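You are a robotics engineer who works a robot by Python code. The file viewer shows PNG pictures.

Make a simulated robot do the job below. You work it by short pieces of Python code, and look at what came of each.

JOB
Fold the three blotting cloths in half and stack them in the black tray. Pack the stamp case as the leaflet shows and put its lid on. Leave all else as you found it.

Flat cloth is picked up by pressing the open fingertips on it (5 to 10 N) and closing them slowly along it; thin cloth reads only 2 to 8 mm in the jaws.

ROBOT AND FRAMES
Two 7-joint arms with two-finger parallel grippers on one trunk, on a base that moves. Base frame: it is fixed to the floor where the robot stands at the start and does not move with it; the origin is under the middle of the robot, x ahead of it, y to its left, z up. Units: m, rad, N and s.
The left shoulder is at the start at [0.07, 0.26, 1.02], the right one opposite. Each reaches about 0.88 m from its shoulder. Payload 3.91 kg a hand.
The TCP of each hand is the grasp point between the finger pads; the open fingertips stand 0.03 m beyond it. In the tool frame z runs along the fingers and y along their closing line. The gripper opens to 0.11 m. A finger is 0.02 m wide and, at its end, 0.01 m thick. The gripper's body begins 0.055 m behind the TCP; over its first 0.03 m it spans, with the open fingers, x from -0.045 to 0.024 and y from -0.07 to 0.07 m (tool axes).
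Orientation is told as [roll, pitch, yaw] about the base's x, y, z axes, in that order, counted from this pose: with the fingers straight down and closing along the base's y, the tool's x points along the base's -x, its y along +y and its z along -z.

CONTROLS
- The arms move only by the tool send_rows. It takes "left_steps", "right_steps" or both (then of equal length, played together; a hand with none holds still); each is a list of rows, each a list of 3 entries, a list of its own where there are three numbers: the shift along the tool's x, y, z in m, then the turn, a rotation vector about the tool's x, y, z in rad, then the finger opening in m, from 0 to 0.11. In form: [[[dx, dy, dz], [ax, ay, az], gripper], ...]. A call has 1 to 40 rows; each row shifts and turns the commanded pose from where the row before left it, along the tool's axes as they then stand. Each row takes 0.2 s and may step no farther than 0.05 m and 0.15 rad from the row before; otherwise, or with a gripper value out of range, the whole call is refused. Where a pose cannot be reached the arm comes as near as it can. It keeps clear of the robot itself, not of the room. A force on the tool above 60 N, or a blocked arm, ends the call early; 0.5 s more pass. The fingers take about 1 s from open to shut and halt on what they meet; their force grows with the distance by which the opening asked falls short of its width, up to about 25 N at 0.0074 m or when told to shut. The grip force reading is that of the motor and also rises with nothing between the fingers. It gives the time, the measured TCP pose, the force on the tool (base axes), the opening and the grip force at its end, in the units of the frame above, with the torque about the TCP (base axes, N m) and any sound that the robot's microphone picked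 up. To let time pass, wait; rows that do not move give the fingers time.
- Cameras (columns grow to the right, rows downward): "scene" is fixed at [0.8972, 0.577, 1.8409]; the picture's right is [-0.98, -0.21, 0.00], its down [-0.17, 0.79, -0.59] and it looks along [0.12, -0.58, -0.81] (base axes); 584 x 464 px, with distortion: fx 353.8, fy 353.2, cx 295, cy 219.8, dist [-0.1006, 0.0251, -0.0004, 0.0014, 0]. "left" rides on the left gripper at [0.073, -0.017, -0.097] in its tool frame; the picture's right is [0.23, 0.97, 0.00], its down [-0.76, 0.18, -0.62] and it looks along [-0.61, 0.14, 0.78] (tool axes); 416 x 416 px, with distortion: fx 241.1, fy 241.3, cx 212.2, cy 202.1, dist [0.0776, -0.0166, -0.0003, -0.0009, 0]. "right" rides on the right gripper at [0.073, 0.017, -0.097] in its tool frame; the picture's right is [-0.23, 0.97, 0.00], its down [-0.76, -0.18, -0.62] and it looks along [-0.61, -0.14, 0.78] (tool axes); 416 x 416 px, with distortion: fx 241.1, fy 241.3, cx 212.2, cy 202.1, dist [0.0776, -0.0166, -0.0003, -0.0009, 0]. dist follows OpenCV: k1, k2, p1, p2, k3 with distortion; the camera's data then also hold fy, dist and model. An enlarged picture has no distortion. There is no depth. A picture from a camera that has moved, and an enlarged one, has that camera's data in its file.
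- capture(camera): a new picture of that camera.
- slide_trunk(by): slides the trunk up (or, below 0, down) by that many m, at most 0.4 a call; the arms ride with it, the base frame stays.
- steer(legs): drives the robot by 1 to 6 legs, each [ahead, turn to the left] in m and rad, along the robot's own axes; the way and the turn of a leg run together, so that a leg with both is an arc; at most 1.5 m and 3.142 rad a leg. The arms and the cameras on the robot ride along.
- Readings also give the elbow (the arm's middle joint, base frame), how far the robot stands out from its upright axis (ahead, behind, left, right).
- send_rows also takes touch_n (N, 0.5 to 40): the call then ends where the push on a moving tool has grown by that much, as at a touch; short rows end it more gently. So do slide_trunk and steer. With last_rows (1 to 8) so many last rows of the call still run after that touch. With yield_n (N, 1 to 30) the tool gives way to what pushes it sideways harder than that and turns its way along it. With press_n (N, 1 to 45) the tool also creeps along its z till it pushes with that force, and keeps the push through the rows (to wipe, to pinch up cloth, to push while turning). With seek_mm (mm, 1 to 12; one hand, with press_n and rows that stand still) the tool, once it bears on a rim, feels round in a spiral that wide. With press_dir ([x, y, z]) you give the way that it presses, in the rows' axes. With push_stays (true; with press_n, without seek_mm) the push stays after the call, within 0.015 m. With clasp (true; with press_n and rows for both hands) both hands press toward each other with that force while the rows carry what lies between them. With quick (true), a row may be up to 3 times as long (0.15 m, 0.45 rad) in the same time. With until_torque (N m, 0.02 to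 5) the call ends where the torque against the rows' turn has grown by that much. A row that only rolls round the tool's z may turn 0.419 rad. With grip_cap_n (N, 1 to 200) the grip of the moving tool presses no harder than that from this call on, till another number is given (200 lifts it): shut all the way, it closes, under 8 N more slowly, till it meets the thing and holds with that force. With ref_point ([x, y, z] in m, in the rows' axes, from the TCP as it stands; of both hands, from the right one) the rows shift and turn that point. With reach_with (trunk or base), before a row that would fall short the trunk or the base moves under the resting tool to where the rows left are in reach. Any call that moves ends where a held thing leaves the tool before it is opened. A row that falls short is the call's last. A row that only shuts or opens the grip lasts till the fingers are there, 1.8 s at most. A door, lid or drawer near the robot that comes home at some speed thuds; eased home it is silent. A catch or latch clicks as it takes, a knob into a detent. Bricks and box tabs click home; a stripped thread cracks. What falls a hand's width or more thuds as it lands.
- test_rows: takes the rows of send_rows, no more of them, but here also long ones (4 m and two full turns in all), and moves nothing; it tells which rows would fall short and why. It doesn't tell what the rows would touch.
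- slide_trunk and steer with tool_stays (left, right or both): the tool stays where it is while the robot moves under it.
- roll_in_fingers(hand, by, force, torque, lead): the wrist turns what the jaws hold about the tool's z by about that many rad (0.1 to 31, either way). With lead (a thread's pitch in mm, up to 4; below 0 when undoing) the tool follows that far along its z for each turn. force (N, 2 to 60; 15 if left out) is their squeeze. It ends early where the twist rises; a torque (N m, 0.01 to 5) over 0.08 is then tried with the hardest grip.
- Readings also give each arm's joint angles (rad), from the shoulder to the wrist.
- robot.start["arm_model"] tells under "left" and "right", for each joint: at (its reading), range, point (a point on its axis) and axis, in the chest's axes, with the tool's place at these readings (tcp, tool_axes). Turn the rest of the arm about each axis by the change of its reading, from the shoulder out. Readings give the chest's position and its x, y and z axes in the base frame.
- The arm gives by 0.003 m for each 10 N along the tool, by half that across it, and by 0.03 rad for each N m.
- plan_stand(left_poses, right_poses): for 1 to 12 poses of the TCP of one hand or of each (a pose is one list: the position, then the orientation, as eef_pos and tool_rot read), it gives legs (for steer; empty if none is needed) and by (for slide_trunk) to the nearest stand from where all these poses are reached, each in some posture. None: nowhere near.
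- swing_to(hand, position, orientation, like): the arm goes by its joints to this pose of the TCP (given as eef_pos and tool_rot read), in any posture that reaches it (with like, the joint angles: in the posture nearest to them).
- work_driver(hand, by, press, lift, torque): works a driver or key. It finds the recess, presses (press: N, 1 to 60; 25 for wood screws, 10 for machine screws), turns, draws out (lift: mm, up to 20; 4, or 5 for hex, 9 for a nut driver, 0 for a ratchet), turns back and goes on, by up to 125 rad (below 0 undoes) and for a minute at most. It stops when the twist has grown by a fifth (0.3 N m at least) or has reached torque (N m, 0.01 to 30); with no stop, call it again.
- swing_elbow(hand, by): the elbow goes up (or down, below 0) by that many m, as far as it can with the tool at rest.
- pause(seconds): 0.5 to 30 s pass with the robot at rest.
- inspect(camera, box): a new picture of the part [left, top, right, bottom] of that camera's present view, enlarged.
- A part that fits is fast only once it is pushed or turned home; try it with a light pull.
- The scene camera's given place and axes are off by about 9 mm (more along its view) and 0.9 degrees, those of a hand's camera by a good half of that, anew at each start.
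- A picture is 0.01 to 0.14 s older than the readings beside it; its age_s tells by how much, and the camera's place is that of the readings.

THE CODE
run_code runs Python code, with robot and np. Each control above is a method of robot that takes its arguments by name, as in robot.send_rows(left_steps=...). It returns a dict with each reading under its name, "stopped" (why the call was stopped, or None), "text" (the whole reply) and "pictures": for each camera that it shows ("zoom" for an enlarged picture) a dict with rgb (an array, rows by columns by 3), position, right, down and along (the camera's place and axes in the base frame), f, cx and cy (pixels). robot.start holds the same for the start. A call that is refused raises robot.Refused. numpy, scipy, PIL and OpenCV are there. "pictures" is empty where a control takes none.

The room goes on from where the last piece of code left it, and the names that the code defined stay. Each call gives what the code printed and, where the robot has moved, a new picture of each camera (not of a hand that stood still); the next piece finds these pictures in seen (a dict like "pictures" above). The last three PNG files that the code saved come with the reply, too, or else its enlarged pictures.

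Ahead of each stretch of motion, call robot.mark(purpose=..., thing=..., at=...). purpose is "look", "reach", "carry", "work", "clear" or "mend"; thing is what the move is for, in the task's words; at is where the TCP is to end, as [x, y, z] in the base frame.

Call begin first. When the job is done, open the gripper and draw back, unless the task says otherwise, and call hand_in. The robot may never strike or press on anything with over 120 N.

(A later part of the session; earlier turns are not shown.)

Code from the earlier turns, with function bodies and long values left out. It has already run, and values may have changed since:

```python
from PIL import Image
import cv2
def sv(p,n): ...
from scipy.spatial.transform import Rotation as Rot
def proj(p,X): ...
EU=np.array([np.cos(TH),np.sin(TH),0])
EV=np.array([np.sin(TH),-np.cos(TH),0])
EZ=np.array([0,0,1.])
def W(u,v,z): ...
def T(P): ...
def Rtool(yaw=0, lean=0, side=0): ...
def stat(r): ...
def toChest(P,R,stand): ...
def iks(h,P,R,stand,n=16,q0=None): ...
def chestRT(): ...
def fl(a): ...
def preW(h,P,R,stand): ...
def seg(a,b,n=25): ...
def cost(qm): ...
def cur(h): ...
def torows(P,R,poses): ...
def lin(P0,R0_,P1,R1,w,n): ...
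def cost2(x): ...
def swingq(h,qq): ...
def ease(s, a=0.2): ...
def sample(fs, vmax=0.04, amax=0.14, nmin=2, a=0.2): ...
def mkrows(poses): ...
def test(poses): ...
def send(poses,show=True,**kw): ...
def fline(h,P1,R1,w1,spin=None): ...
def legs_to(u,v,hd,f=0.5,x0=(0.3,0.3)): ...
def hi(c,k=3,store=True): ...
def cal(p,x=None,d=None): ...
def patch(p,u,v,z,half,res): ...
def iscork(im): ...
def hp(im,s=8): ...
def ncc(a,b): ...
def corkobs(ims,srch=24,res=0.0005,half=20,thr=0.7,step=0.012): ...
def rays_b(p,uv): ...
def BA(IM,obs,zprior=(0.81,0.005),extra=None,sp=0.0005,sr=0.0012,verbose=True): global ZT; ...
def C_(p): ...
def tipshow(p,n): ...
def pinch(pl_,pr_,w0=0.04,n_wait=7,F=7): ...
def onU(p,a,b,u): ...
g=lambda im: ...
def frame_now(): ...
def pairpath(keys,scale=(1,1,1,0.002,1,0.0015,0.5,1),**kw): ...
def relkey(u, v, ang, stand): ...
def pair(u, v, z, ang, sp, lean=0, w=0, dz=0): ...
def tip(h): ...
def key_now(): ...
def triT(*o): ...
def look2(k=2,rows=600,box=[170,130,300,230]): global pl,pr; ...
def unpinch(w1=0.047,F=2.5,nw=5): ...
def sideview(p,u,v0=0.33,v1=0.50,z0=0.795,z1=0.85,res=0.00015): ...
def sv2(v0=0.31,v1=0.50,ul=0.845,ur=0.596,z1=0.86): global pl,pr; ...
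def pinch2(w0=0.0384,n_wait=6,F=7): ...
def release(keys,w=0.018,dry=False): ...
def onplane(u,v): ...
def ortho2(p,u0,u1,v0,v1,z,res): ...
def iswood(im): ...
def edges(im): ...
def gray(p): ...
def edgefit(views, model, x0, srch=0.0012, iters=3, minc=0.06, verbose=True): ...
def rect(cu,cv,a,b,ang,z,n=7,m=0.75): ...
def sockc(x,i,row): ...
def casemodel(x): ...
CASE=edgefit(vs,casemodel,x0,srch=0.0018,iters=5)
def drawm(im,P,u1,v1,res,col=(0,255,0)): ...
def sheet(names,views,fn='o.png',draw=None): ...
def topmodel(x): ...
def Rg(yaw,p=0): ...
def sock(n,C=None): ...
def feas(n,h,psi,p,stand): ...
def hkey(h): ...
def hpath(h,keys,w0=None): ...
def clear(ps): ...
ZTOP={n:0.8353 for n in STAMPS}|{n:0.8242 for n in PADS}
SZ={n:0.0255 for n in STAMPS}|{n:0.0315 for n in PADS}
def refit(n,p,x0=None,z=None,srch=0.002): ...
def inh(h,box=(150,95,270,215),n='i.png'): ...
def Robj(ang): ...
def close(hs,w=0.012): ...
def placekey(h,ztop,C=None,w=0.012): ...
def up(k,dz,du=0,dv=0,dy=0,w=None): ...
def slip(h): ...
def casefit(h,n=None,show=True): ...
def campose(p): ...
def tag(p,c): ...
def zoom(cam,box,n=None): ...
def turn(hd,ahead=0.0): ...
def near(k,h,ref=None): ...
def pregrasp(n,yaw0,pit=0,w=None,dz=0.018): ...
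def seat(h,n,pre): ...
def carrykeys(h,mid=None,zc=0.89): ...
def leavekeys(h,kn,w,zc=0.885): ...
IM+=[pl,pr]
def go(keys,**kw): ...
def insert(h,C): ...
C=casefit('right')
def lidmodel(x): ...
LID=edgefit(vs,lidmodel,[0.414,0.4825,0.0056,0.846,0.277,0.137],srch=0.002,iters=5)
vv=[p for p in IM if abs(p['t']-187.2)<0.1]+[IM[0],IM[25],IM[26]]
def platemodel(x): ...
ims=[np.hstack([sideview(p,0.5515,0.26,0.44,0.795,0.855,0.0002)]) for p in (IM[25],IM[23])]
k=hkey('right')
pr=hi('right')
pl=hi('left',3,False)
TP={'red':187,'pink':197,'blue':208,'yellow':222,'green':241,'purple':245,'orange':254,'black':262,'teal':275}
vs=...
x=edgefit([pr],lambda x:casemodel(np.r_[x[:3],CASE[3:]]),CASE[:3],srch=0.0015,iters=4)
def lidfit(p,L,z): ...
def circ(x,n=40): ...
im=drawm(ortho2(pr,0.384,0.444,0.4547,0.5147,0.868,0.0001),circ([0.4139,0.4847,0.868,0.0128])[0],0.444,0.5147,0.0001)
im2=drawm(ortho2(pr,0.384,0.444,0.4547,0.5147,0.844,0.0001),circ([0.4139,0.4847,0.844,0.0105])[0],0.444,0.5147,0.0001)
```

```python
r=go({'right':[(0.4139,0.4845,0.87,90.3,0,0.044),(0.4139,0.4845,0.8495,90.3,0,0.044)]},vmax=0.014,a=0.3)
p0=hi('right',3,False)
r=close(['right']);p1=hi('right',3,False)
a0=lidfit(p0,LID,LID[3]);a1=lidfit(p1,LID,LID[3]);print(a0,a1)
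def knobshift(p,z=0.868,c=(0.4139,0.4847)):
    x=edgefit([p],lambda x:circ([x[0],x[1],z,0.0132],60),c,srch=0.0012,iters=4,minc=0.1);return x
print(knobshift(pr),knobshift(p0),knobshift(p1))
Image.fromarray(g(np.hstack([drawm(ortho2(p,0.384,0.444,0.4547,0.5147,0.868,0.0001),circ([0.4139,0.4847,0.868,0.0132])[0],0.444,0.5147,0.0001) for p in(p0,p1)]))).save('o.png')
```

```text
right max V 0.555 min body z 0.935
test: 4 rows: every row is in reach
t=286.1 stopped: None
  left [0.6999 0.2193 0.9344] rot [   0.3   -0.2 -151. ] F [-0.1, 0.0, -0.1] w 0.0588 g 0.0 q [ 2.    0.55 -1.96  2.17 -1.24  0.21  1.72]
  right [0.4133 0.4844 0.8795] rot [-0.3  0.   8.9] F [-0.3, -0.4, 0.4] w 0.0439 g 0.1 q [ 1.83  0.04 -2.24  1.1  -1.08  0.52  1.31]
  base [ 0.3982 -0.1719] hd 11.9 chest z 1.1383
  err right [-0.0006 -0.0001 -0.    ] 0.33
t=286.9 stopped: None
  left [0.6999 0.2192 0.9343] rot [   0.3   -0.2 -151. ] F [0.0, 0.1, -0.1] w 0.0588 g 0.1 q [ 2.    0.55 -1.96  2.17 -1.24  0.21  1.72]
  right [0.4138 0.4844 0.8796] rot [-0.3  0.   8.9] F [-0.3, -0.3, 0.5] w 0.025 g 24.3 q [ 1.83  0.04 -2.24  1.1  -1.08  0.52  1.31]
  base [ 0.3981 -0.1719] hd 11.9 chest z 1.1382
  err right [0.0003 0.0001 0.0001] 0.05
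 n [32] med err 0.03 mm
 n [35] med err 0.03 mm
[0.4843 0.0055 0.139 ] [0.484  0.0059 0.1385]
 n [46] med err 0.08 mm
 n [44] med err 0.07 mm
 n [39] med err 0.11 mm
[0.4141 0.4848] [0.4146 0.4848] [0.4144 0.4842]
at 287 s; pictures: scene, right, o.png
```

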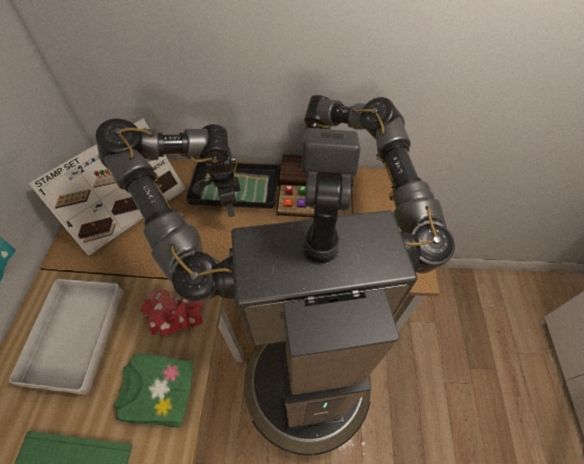

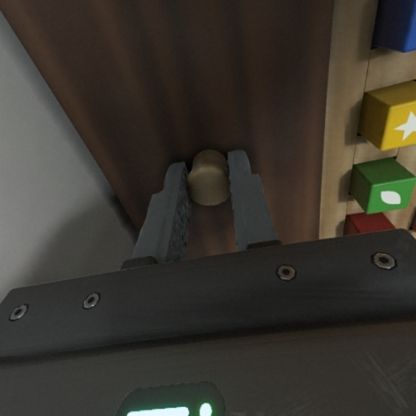

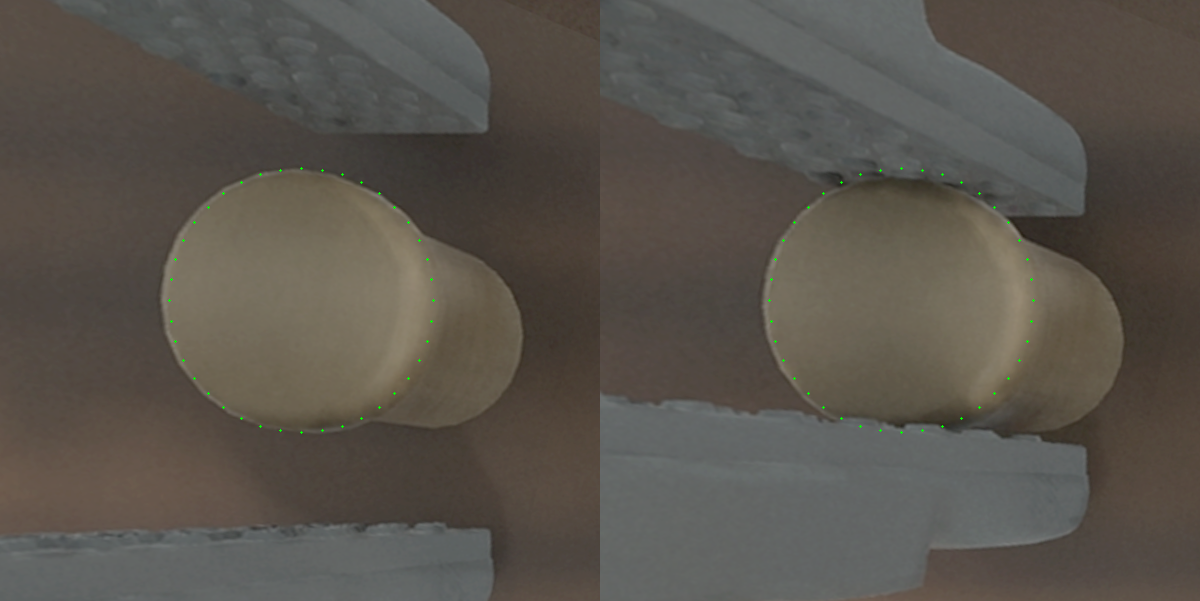

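```python
P,R=cur('right');HL=dict(p=R.T@(W(0.4139,0.4841,0.844)-P),R=R.T@Robj(0.0057))
CL=CASE.copy();CL[:2]+=[0.00015,-0.0003]
def lidkey(ztop,c=None,ang=None):
    c=CL[:2] if c is None else c;R=Robj(CL[2] if ang is None else ang)@HL['R'].T;P=W(*c,ztop)-R@HL['p']
    y=R[:,1];yaw=np.degrees(np.arctan2(-(y@EV),y@EU))%360;M=Rtool(yaw).T@R
    return np.r_[T(P+0.03*R[:,2]),yaw,np.degrees(np.arctan2(M[0,2],M[2,2])),0.012]
k=hkey('right');k[5]=0.012;kp=lidkey(0.896);print(k,kp)
robot.mark(purpose='carry',thing='stamp case lid',at=fl(W(0.413,0.3435,0.888)))
r=go({'right':[up(k,0.03,0,0.0005),up(k,0.058,0,0),up(k,0.068,0,-0.03),up(kp,0.014,0,0.03),up(kp,0.008,0,0.003),kp]},w0={'right':0.012},vmax=0.018,a=0.25)
def lidnow():
    P,R=cur('right');c=T(P+R@HL['p']);Ro=R@HL['R'];return c,Ro
def lidcheck():
    global pl,pr
    pr=hi('right',3,False);pl=hi('left',3,False);c,Ro=lidnow();e=Rot.from_matrix(Ro).as_euler('zyx')
    print('lid by arm',c,'ang %.2f'%np.degrees(e[0]-CL[2]),'tilt U,V deg',np.round(np.degrees([Ro[:,2]@EU,Ro[:,2]@EV]),2),'off mm',np.round((c[:2]-CL[:2])*1e3,2))
    x=lidfit(pr,[c[0],c[1],e[0],0,0.278,0.1385],c[2]);print(' by camera V off %.2f ang %.2f width %.1f'%((x[0]-CL[1])*1e3,np.degrees(x[1]-CL[2]),x[2]*1e3))
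    # same tool-frame view of the knob
    out=[]
    for p in(p1,pr):
        q=C_(p);gg=np.arange(-250,251)*0.0002;A,B=np.meshgrid(gg,gg);L=HL['p']+np.stack([A.ravel(),B.ravel(),0*A.ravel()],1)@HL['R'].T
        uv=proj(q,p['tcp']+L@p['R'].T).astype(np.float32);out.append(cv2.remap(p['rgb'],uv[:,0].reshape(A.shape),uv[:,1].reshape(A.shape),cv2.INTER_LINEAR))
    Image.fromarray(g(np.hstack(out))).save('b.png')
    m,dx,dy=ncc(hp(out[0],12)[150:350,130:370],hp(out[1],12)[130:370,110:390]);print(' knob shift',dx*.2,dy*.2,m)
    # corner seen by the left camera
    z=tag(zoom('left',[130,190,290,310]),'left');im=g(z['rgb']);im=cv2.resize(im,None,fx=2,fy=2);q=C_(z);P,R=cur('right')
    def seg3(a,b,col):
        uv=proj(q,np.linspace(a,b,25))*2+0.5
        for u_ in uv: cv2.circle(im,tuple(int(round(t)) for t in u_),1,col,-1)
    cw=P+R@HL['p'];ax=Ro@Robj(0).T
    cor=lambda su,sv,dz:cw+Ro@(EU*su*0.139+EV*sv*0.069+EZ*dz)
    for dz in(0,-0.0428): seg3(cor(1,-1,dz),cor(0,-1,dz),(0,255,0));seg3(cor(1,-1,dz),cor(1,1,dz),(0,255,0))
    seg3(cor(1,-1,0),cor(1,-1,-0.0428),(0,255,0))
    cc=lambda su,sv:W(*CASE[:2],CASE[3])+Robj(CASE[2])@(EU*su*0.134+EV*sv*0.064)
    seg3(cc(1,-1),cc(0,-1),(255,0,0));seg3(cc(1,-1),cc(1,1),(255,0,0))
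    Image.fromarray(im).save('o.png')
lidcheck()
```

```text
[ 0.4138  0.4845  0.8496 90.1809  0.0563  0.012 ] [ 0.4129  0.3436  0.9016 90.1735  0.0563  0.012 ]
   right max V 0.555 min body z 0.936
test: 19 rows: every row is in reach
t=291.1 stopped: None
  left [0.7    0.2192 0.9342] rot [   0.3   -0.2 -151. ] F [0.0, 0.1, -0.1] w 0.0588 g 0.1 q [ 2.    0.55 -1.96  2.17 -1.23  0.2   1.72]
  right [0.412  0.3435 0.9317] rot [0.2 0.1 8.9] F [-0.3, -0.3, -2.0] w 0.025 g 24.7 q [ 1.97  0.2  -2.    1.78 -1.15  0.32  1.78]
  base [ 0.3981 -0.1719] hd 11.9 chest z 1.139
  err right [-0.0009 -0.0001  0.0001] 0.24
lid by arm [0.4122 0.3429 0.8959] ang -0.02 tilt U,V deg [0.04 0.44] off mm [-0.76 -0.26]
 n [35] med err 0.05 mm
 by camera V off -0.66 ang 0.05 width 138.2
 knob shift 0.15124245 0.05035286 0.8769435286521912
at 291 s; pictures: scene, right, b.png, o.png
```

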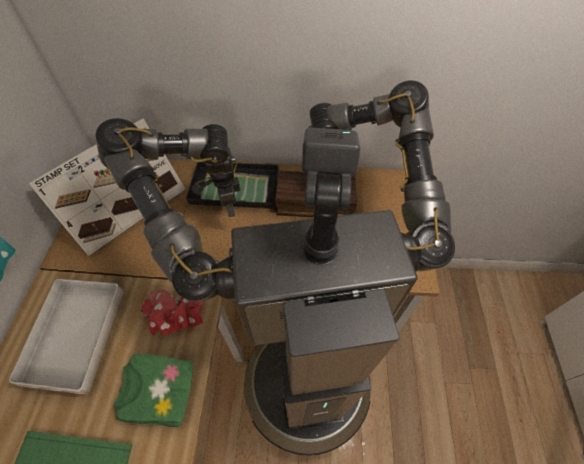

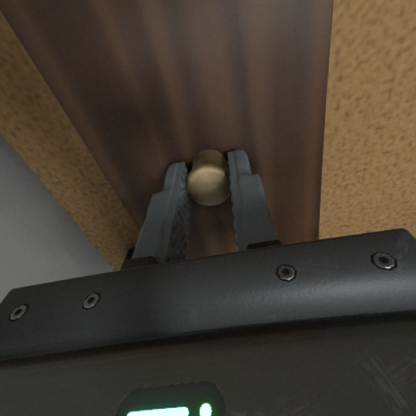

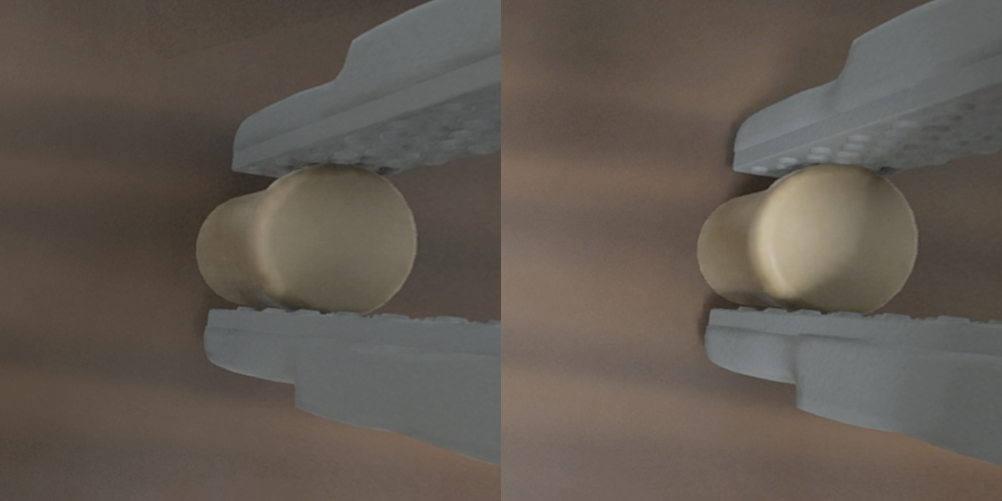

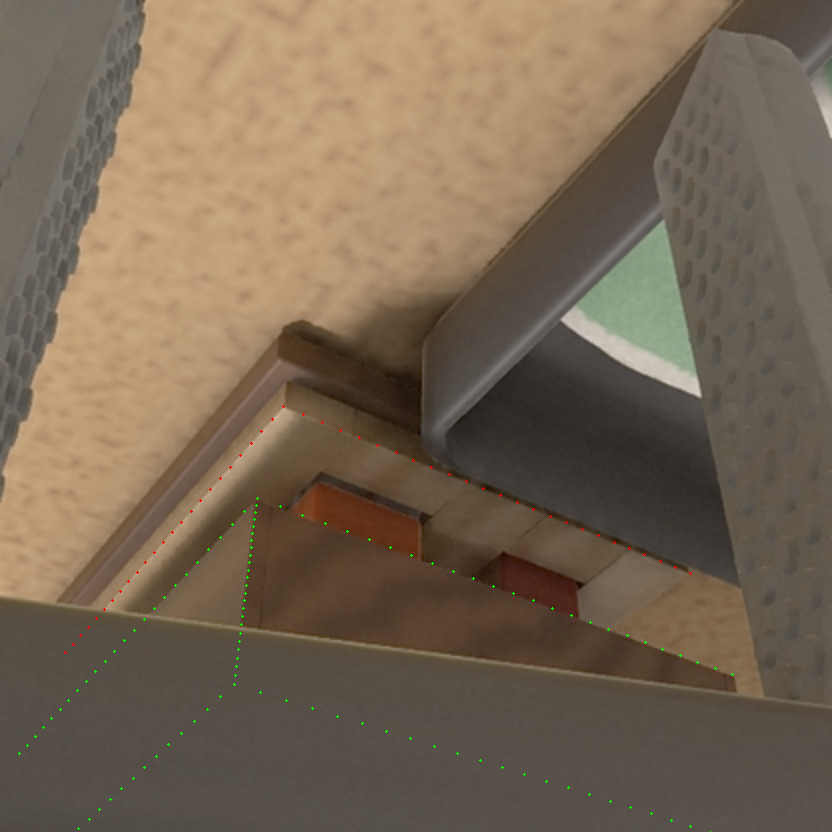

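```python
HL['p']=HL['p']+cur('right')[1].T@(EV*-0.0003)
r=go({'right':[lidkey(0.882),lidkey(0.868)]},w0={'right':0.012},vmax=0.006,a=0.2,touch_n=5)
lidcheck()
```

```text
right max V 0.414 min body z 0.959
test: 6 rows: every row is in reach
t=292.8 stopped: None
  left [0.7    0.2194 0.9342] rot [   0.3   -0.2 -151. ] F [0.1, 0.1, -0.3] w 0.0588 g 0.1 q [ 2.    0.55 -1.96  2.17 -1.23  0.2   1.72]
  right [0.4135 0.3442 0.9039] rot [0.2 0.1 8.9] F [-0.2, 0.1, -1.9] w 0.025 g 25.2 q [ 1.92  0.19 -2.01  1.77 -1.14  0.26  1.78]
  base [ 0.3981 -0.1719] hd 11.9 chest z 1.139
  err right [0.0005 0.0003 0.0003] 0.24
lid by arm [0.4134 0.3434 0.8683] ang -0.04 tilt U,V deg [0.07 0.48] off mm [0.46 0.18]
 n [35] med err 0.05 mm
 by camera V off 0.08 ang 0.02 width 138.2
 knob shift 0.15595436 0.05156975 0.8798968195915222
at 293 s; pictures: scene, right, b.png, o.png
```

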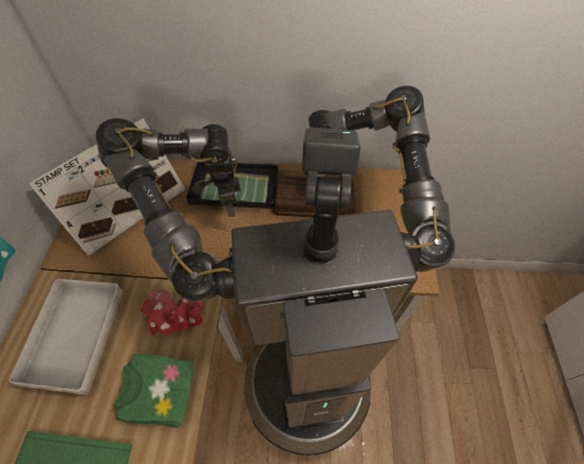

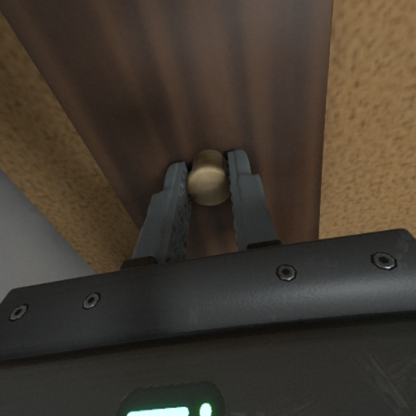

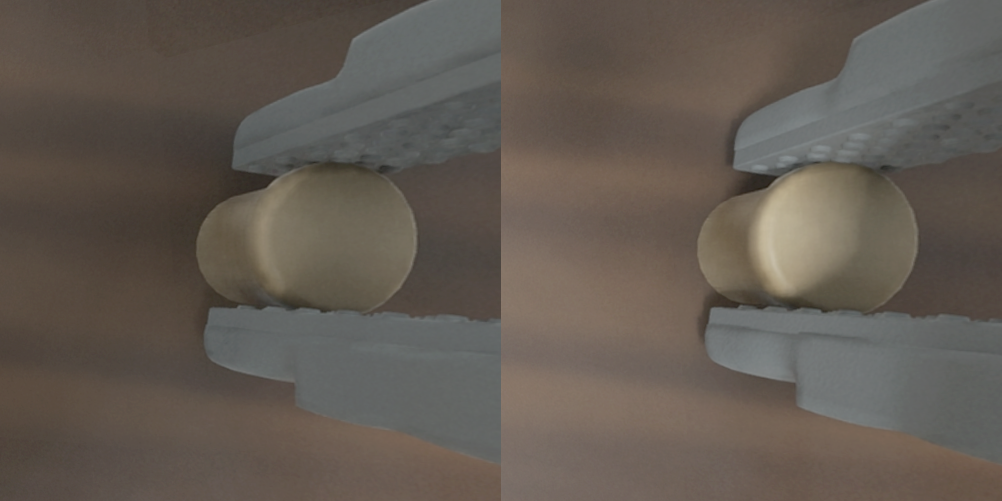

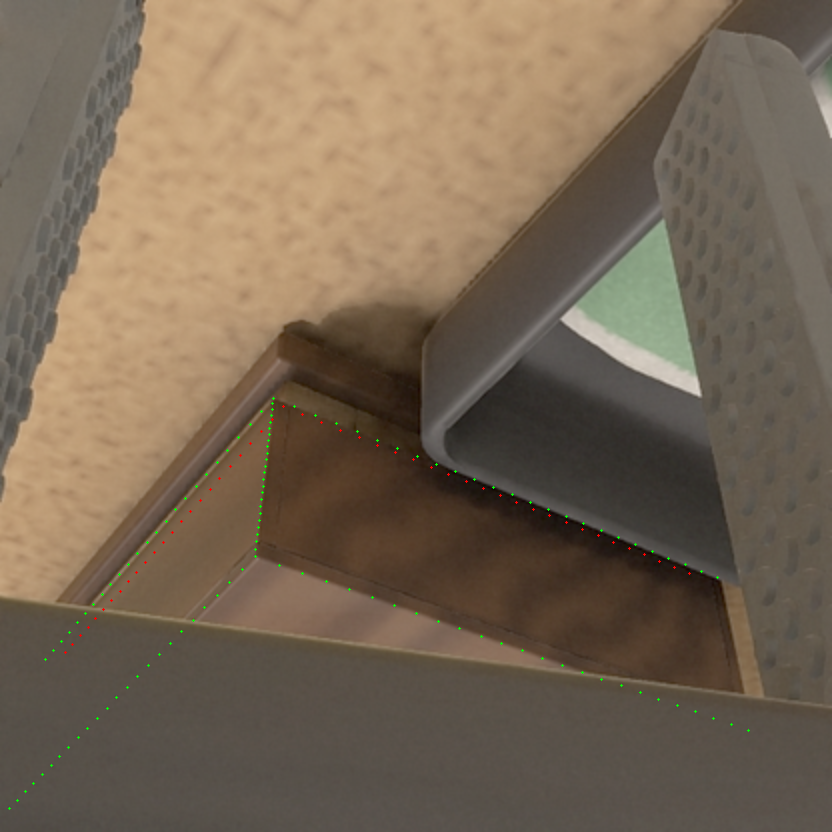

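```python
robot.mark(purpose='work',thing='stamp case lid',at=fl(W(0.413,0.3438,0.887)))
r=go({'right':[up(lidkey(0.865),0,-0.0001,0.0003),up(lidkey(0.8495),0,-0.0001,0.0003)]},w0={'right':0.012},vmax=0.003,a=0,touch_n=8)
print(r['text'][:0],[l for l in r['text'].split('\n') if 'sound' in l or 'torque' in l or 'touch' in l])
lidcheck()
```

```text
right max V 0.415 min body z 0.940
test: 7 rows: every row is in reach
t=294.9 stopped: stopped in row 7 (right hand): the force on the tool changed by as much as was asked; the commanded pose now lies on the row's line, as far along as the tool got
  left [0.6998 0.2191 0.9344] rot [   0.3   -0.2 -151. ] F [0.1, 0.0, -0.4] w 0.0588 g 0.1 q [ 2.    0.55 -1.96  2.17 -1.23  0.2   1.72]
  right [0.4126 0.3441 0.8917] rot [-0.3 -0.3  8.9] F [0.0, -0.3, -1.7] w 0.025 g 24.9 q [ 1.89  0.19 -2.02  1.78 -1.13  0.23  1.78]
  base [ 0.3982 -0.1718] hd 11.9 chest z 1.1389
  err right [-0.0003 -0.0001  0.0066] 0.45
 ['left_torque: [0.01, 0.02, 0.01]', 'right_torque: [0.03, 0.0, 0.02]']
lid by arm [0.4129 0.3436 0.8561] ang 0.01 tilt U,V deg [-0.38 -0.07] off mm [-0.06  0.45]
 n [37] med err 0.05 mm
 by camera V off 0.69 ang 0.02 width 138.5
 knob shift 0.16287613 0.055125427 0.8803302049636841
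at 295 s; pictures: scene, right, b.png, o.png
```

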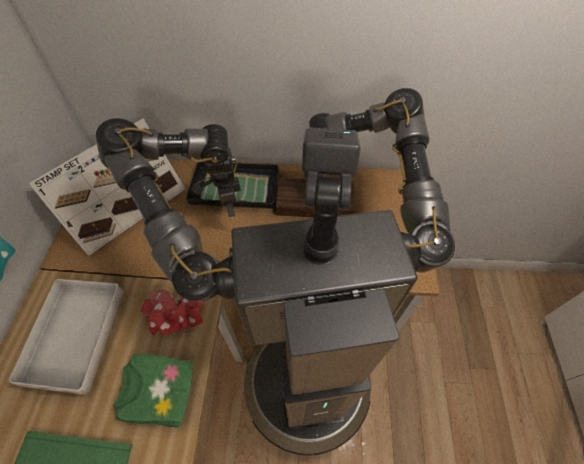

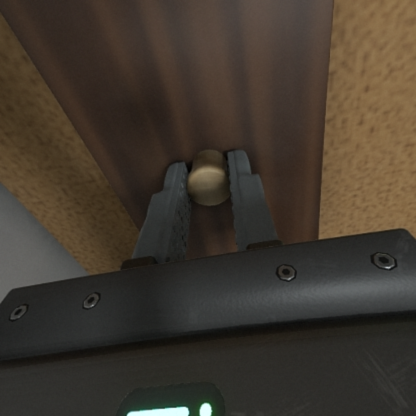

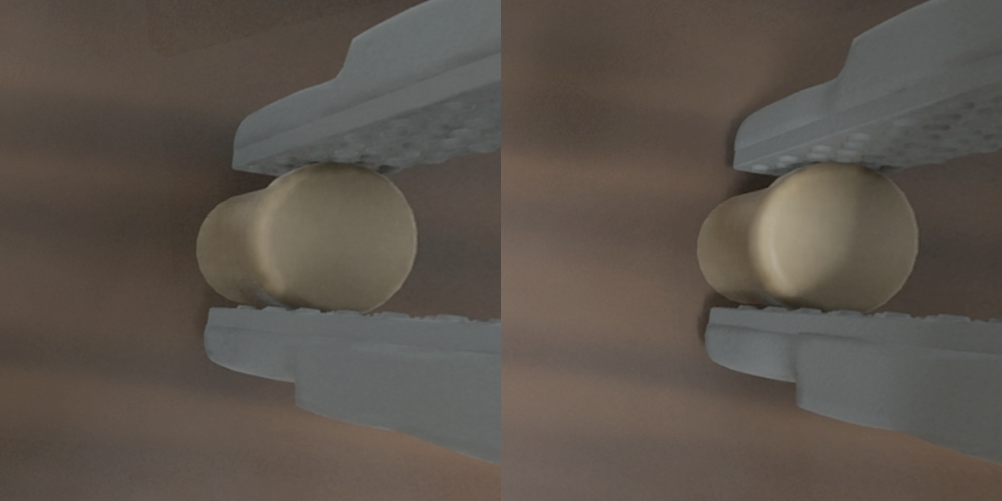

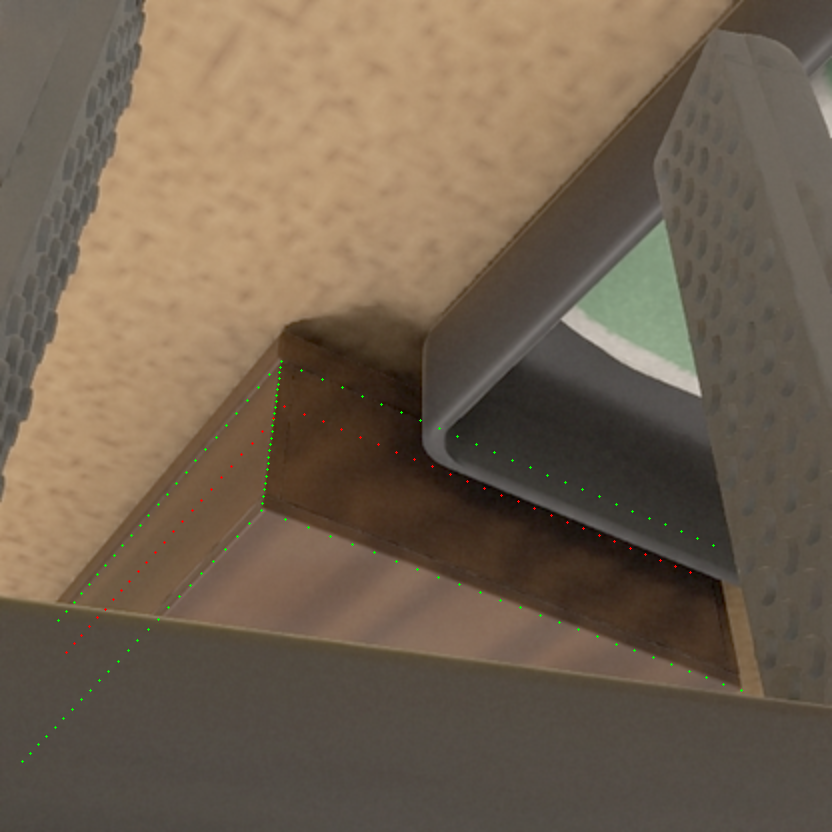

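```python
r=send({'right':[(*cur('right'),0.012)]*8},press_n=18)
print([l for l in r['text'].split('\n') if not any(a in l for a in('left_','joint','chest','elbow','trunk','stands'))])
c,Ro=lidnow();print('lid top',c)
z=tag(zoom('left',[150,225,225,300]),'left');Image.fromarray(cv2.resize(g(z['rgb']),None,fx=2,fy=2)).save('o.png')
z2=zoom('scene',[270,190,300,220]);Image.fromarray(g(z2['rgb'])).save('b.png')
```

```text
t=296.6 stopped: None
  left [0.6996 0.2183 0.9347] rot [   0.4   -0.2 -151. ] F [-0.1, 0.2, -0.2] w 0.0588 g 0.1 q [ 2.    0.55 -1.96  2.17 -1.23  0.2   1.72]
  right [0.4127 0.3443 0.8913] rot [-0.7 -0.5  8.8] F [-1.9, -2.3, 16.0] w 0.025 g 24.6 q [ 1.89  0.19 -2.02  1.78 -1.13  0.22  1.78]
  base [ 0.3981 -0.1719] hd 11.9 chest z 1.139
  err right [ 0.0001  0.0002 -0.0004] 0.44
['time: 296.6', 'right_eef_pos: [1.0043, -0.2545, 0.8913]', 'right_tool_rot: [-0.012, -0.009, 0.153]', 'right_contact_force: [-1.9, -2.3, 16.0]', 'right_mean force: [-1.53, -2.14, 14.2]', 'right_torque: [-0.01, 0.01, 0.02]', 'right_width: 0.025', 'right_gripper_force: 24.6', 'robot x, y, heading: [0.9113, 0.2535, -1.21]']
lid top [0.4131 0.344  0.8557]
at 297 s; pictures: scene, o.png, b.png
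```

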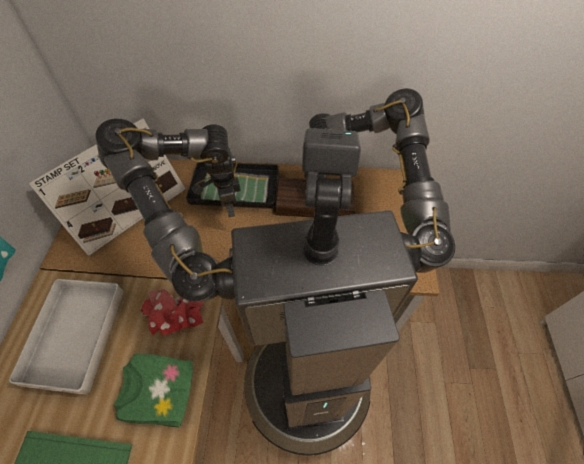

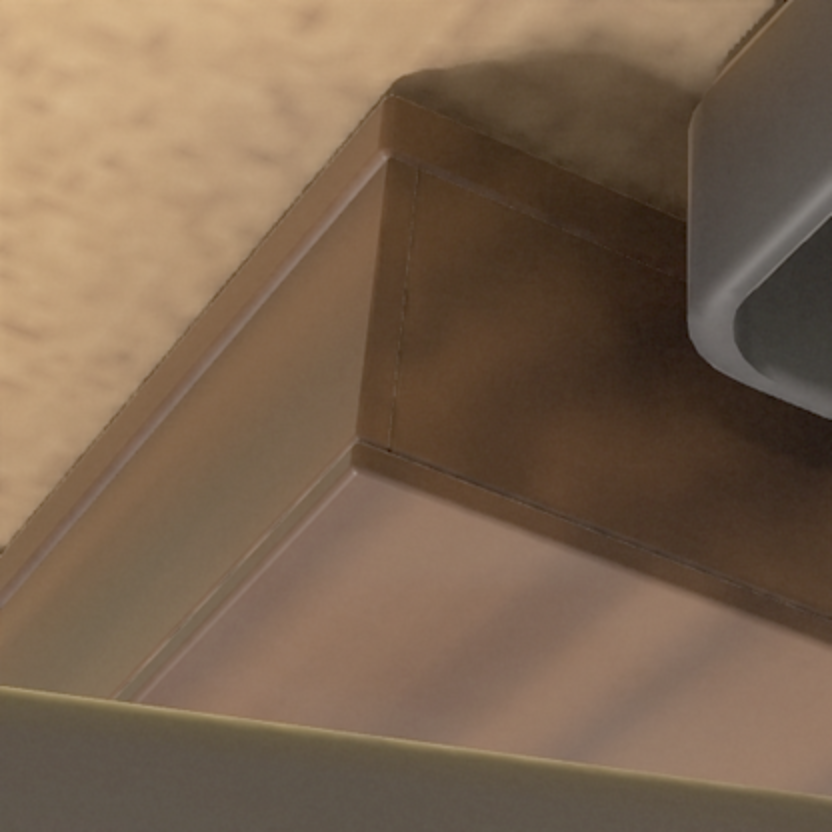

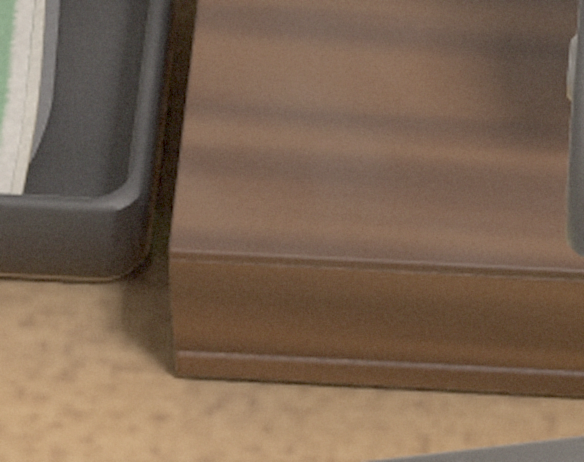

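```python
robot.mark(purpose='clear',thing='stamp case lid',at=fl(W(0.24,0.22,1.0)))
k=hkey('right');P,R=cur('right')
f=hpath('right',[up(k,0.04,w=0.05),(0.35,0.30,0.95,90,0,0.07),(0.24,0.22,0.97,90,0,0.09)],0.05)
ps=sample({'right':f},vmax=0.035,a=0.3)
ps['right']=[(P+EZ*0.0045,R,0.012)]+[(P+EZ*0.0045,R,0.05)]*3+[(p+EZ*0.0045,r_,w) for p,r_,w in ps['right']]
if clear(ps) and test(ps): r=send(ps)
zoom('scene',[175,145,365,230],'s');pr=hi('right',2,False);pl=hi('left',2,False)
Image.fromarray(g(np.hstack([pl['rgb'][:620],pr['rgb'][:620]]))).save('o.png')
ims=[ortho2(tag(zoom('scene',[180,150,290,220]),'scene'),0.54,0.92,0.27,0.53,0.815,0.0005)];Image.fromarray(g(ims[0])).save('b.png')
```

```text
right max V 0.414 min body z 0.950
test: 18 rows: every row is in reach
t=301.1 stopped: None
  left [0.7002 0.2189 0.9342] rot [   0.3   -0.2 -151. ] F [-0.4, 0.1, 0.0] w 0.0588 g 0.0 q [ 2.    0.55 -1.96  2.17 -1.23  0.21  1.72]
  right [0.2397 0.2213 0.9993] rot [0.5 0.5 9.2] F [-0.3, -0.4, -0.2] w 0.0899 g 0.0 q [ 2.47  0.55 -2.26  2.51 -0.91  0.35  2.01]
  base [ 0.3981 -0.1719] hd 11.9 chest z 1.1384
  err right [-0.0003  0.0013 -0.0052] 0.87
at 301 s; pictures: scene, right, s.png, o.png, b.png
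```

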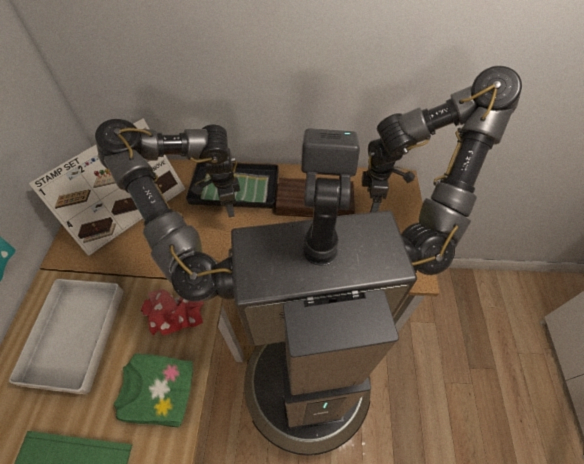

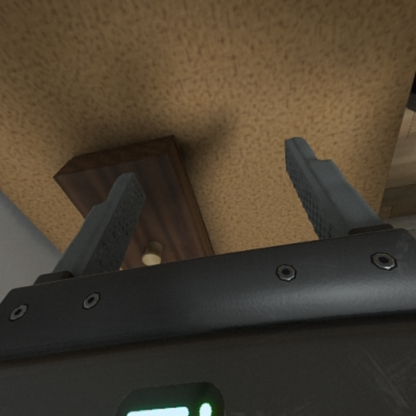

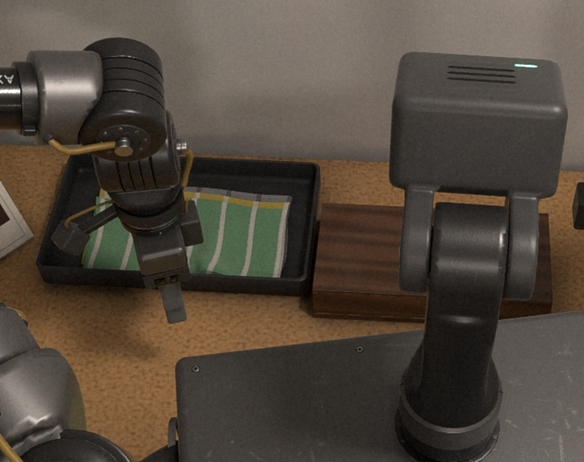

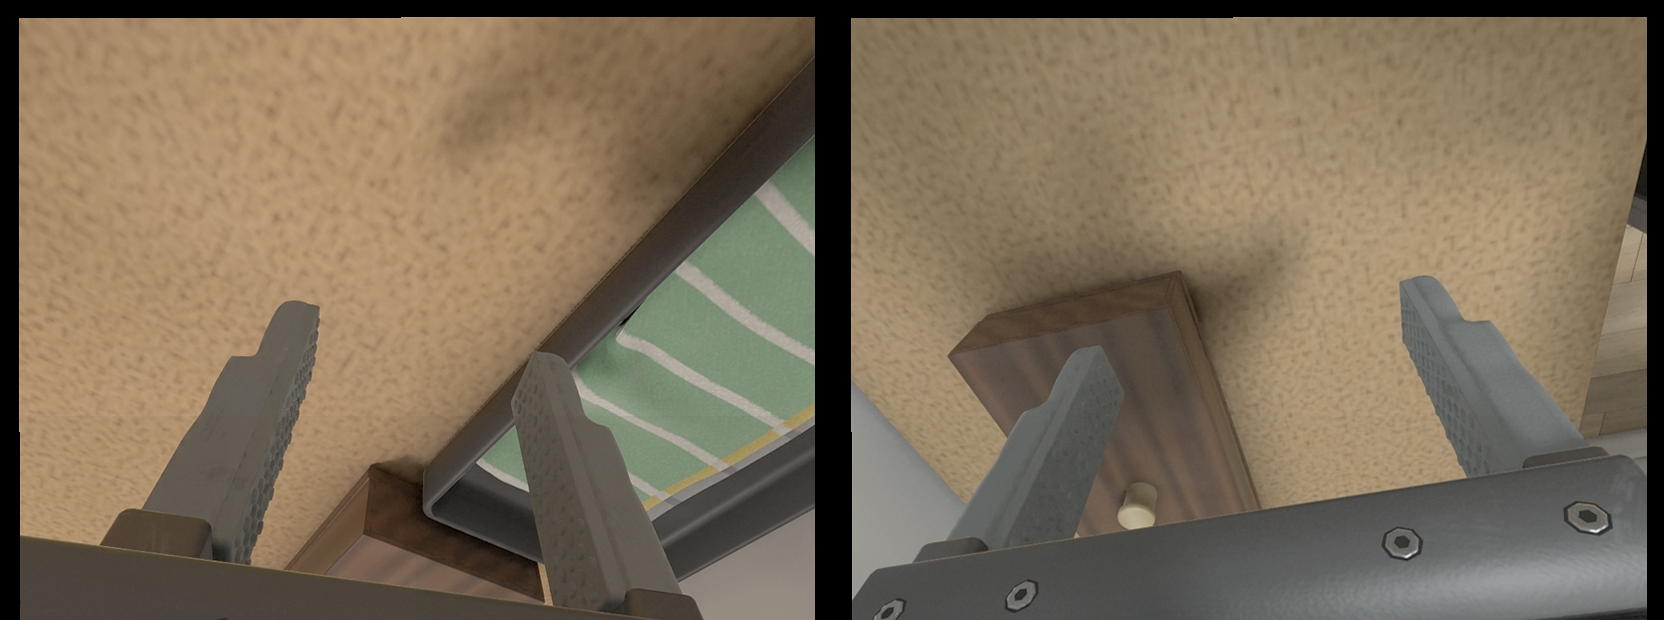

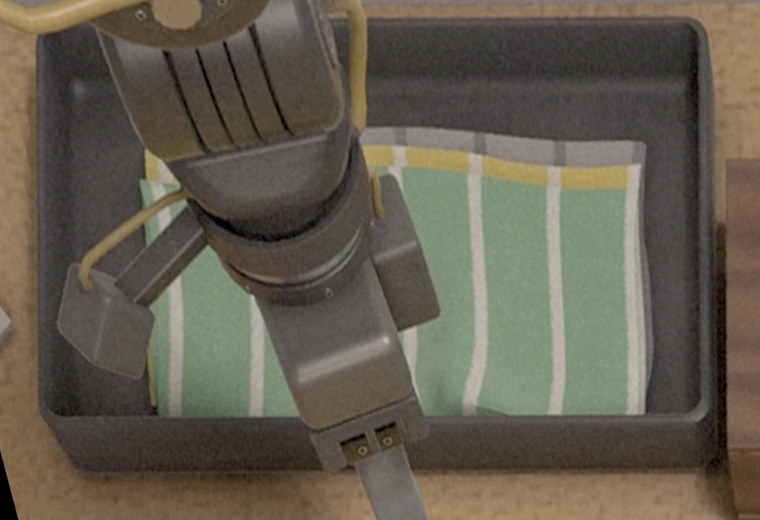

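```python
r = robot.capture(camera='scene')
from PIL import Image
im = Image.fromarray(r['pictures']['scene']['rgb']).resize((1168,928), Image.LANCZOS)
im.save('final_scene.png')
print(r['text'][:1500])
```

```text
taken
at 301 s; pictures: final_scene.png
```

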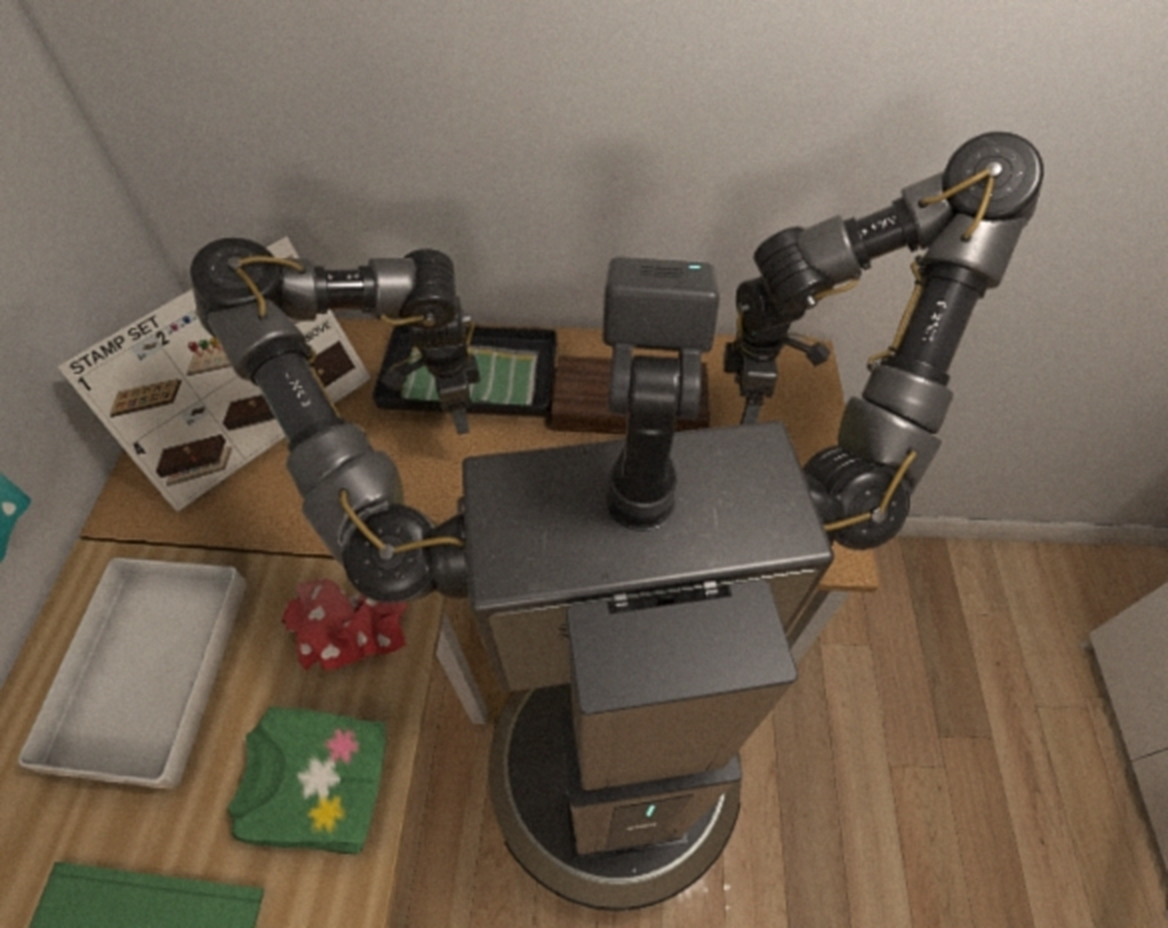

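```python
robot.mark(purpose='clear',thing='blotting cloths',at=fl(W(0.72,0.19,1.0)))
r=go({'left':[(0.72,0.19,0.97,290,0,0.09)]})
try:
    print(r['stopped']); print(r['text'][:900])
except Exception as e:
    print(r)
```

```text
left max V 0.286 min body z 1.022
test: 2 rows: every row is in reach
t=302.0 stopped: None
  left [0.7204 0.1899 1.0006] rot [   0.2   -0.2 -151.5] F [0.5, 0.5, 0.0] w 0.0899 g 0.1 q [ 2.21  0.63 -1.98  2.26 -1.23  0.38  1.72]
  right [0.2398 0.2219 0.9992] rot [0.6 0.4 9.2] F [0.0, 0.0, 0.0] w 0.0899 g 0.1 q [ 2.46  0.55 -2.26  2.51 -0.91  0.34  2.01]
  base [ 0.3981 -0.1719] hd 11.9 chest z 1.1393
  err left [ 0.0004 -0.0001  0.0006] 0.34
None
time: 302.0
left_eef_pos: [1.2849, -0.0551, 1.0006]
left_tool_rot: [0.003, -0.003, -2.644]
left_contact_force: [0.5, 0.5, 0.0]
left_torque: [-0.07, 0.07, 0.01]
left_width: 0.0899
left_gripper_force: 0.1
left_joint angles: [2.21, 0.632, -1.979, 2.262, -1.234, 0.379, 1.723]
left_elbow: [1.462, 0.102, 1.321]
right_eef_pos: [0.8148, -0.1598, 0.9992]
right_tool_rot: [0.01, 0.007, 0.161]
right_contact_force: [0.0, 0.0, 0.0]
right_torque: [0.0, 0.0, 0.02]
right_width: 0.0899
right_gripper_force: 0.1
right_joint angles: [2.463, 0.552, -2.255, 2.51, -0.909, 0.344, 2.012]
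right_elbow: [0.608, -0.181, 1.388]
left joints allow a turn about the tool's z of: [4.712, -1.222]
trunk travel left (down, up): [-0.649, 0.291]
robot x, y, heading: [0.9113, 0.2535, -1.21]
stands out: [0.48, 0.28, 0.54, 0.52]
chest position: [0.9124, 0.2506, 1.1393]
chest axes: [[0.357, -0.9341, -0.0005], [0.9341, 0.357, -0.000
at 302 s; pictures: scene, left
```

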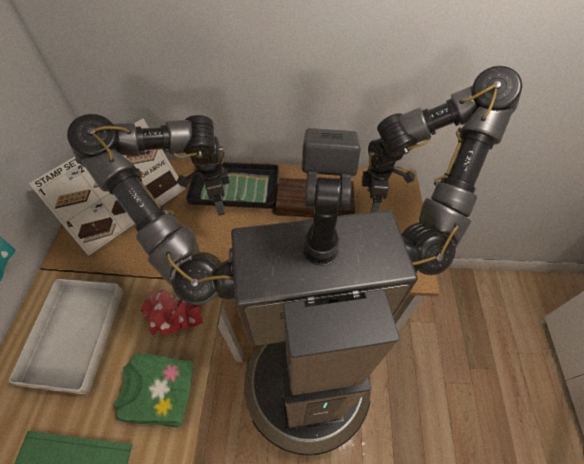

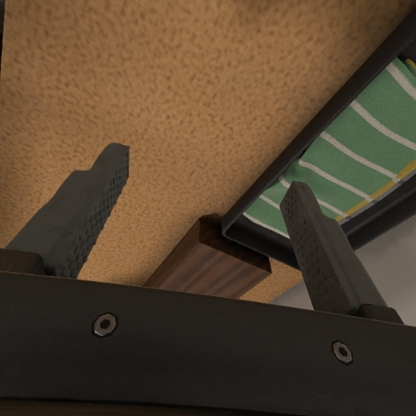

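Request:
hand_in()

```text
Handed in.
```

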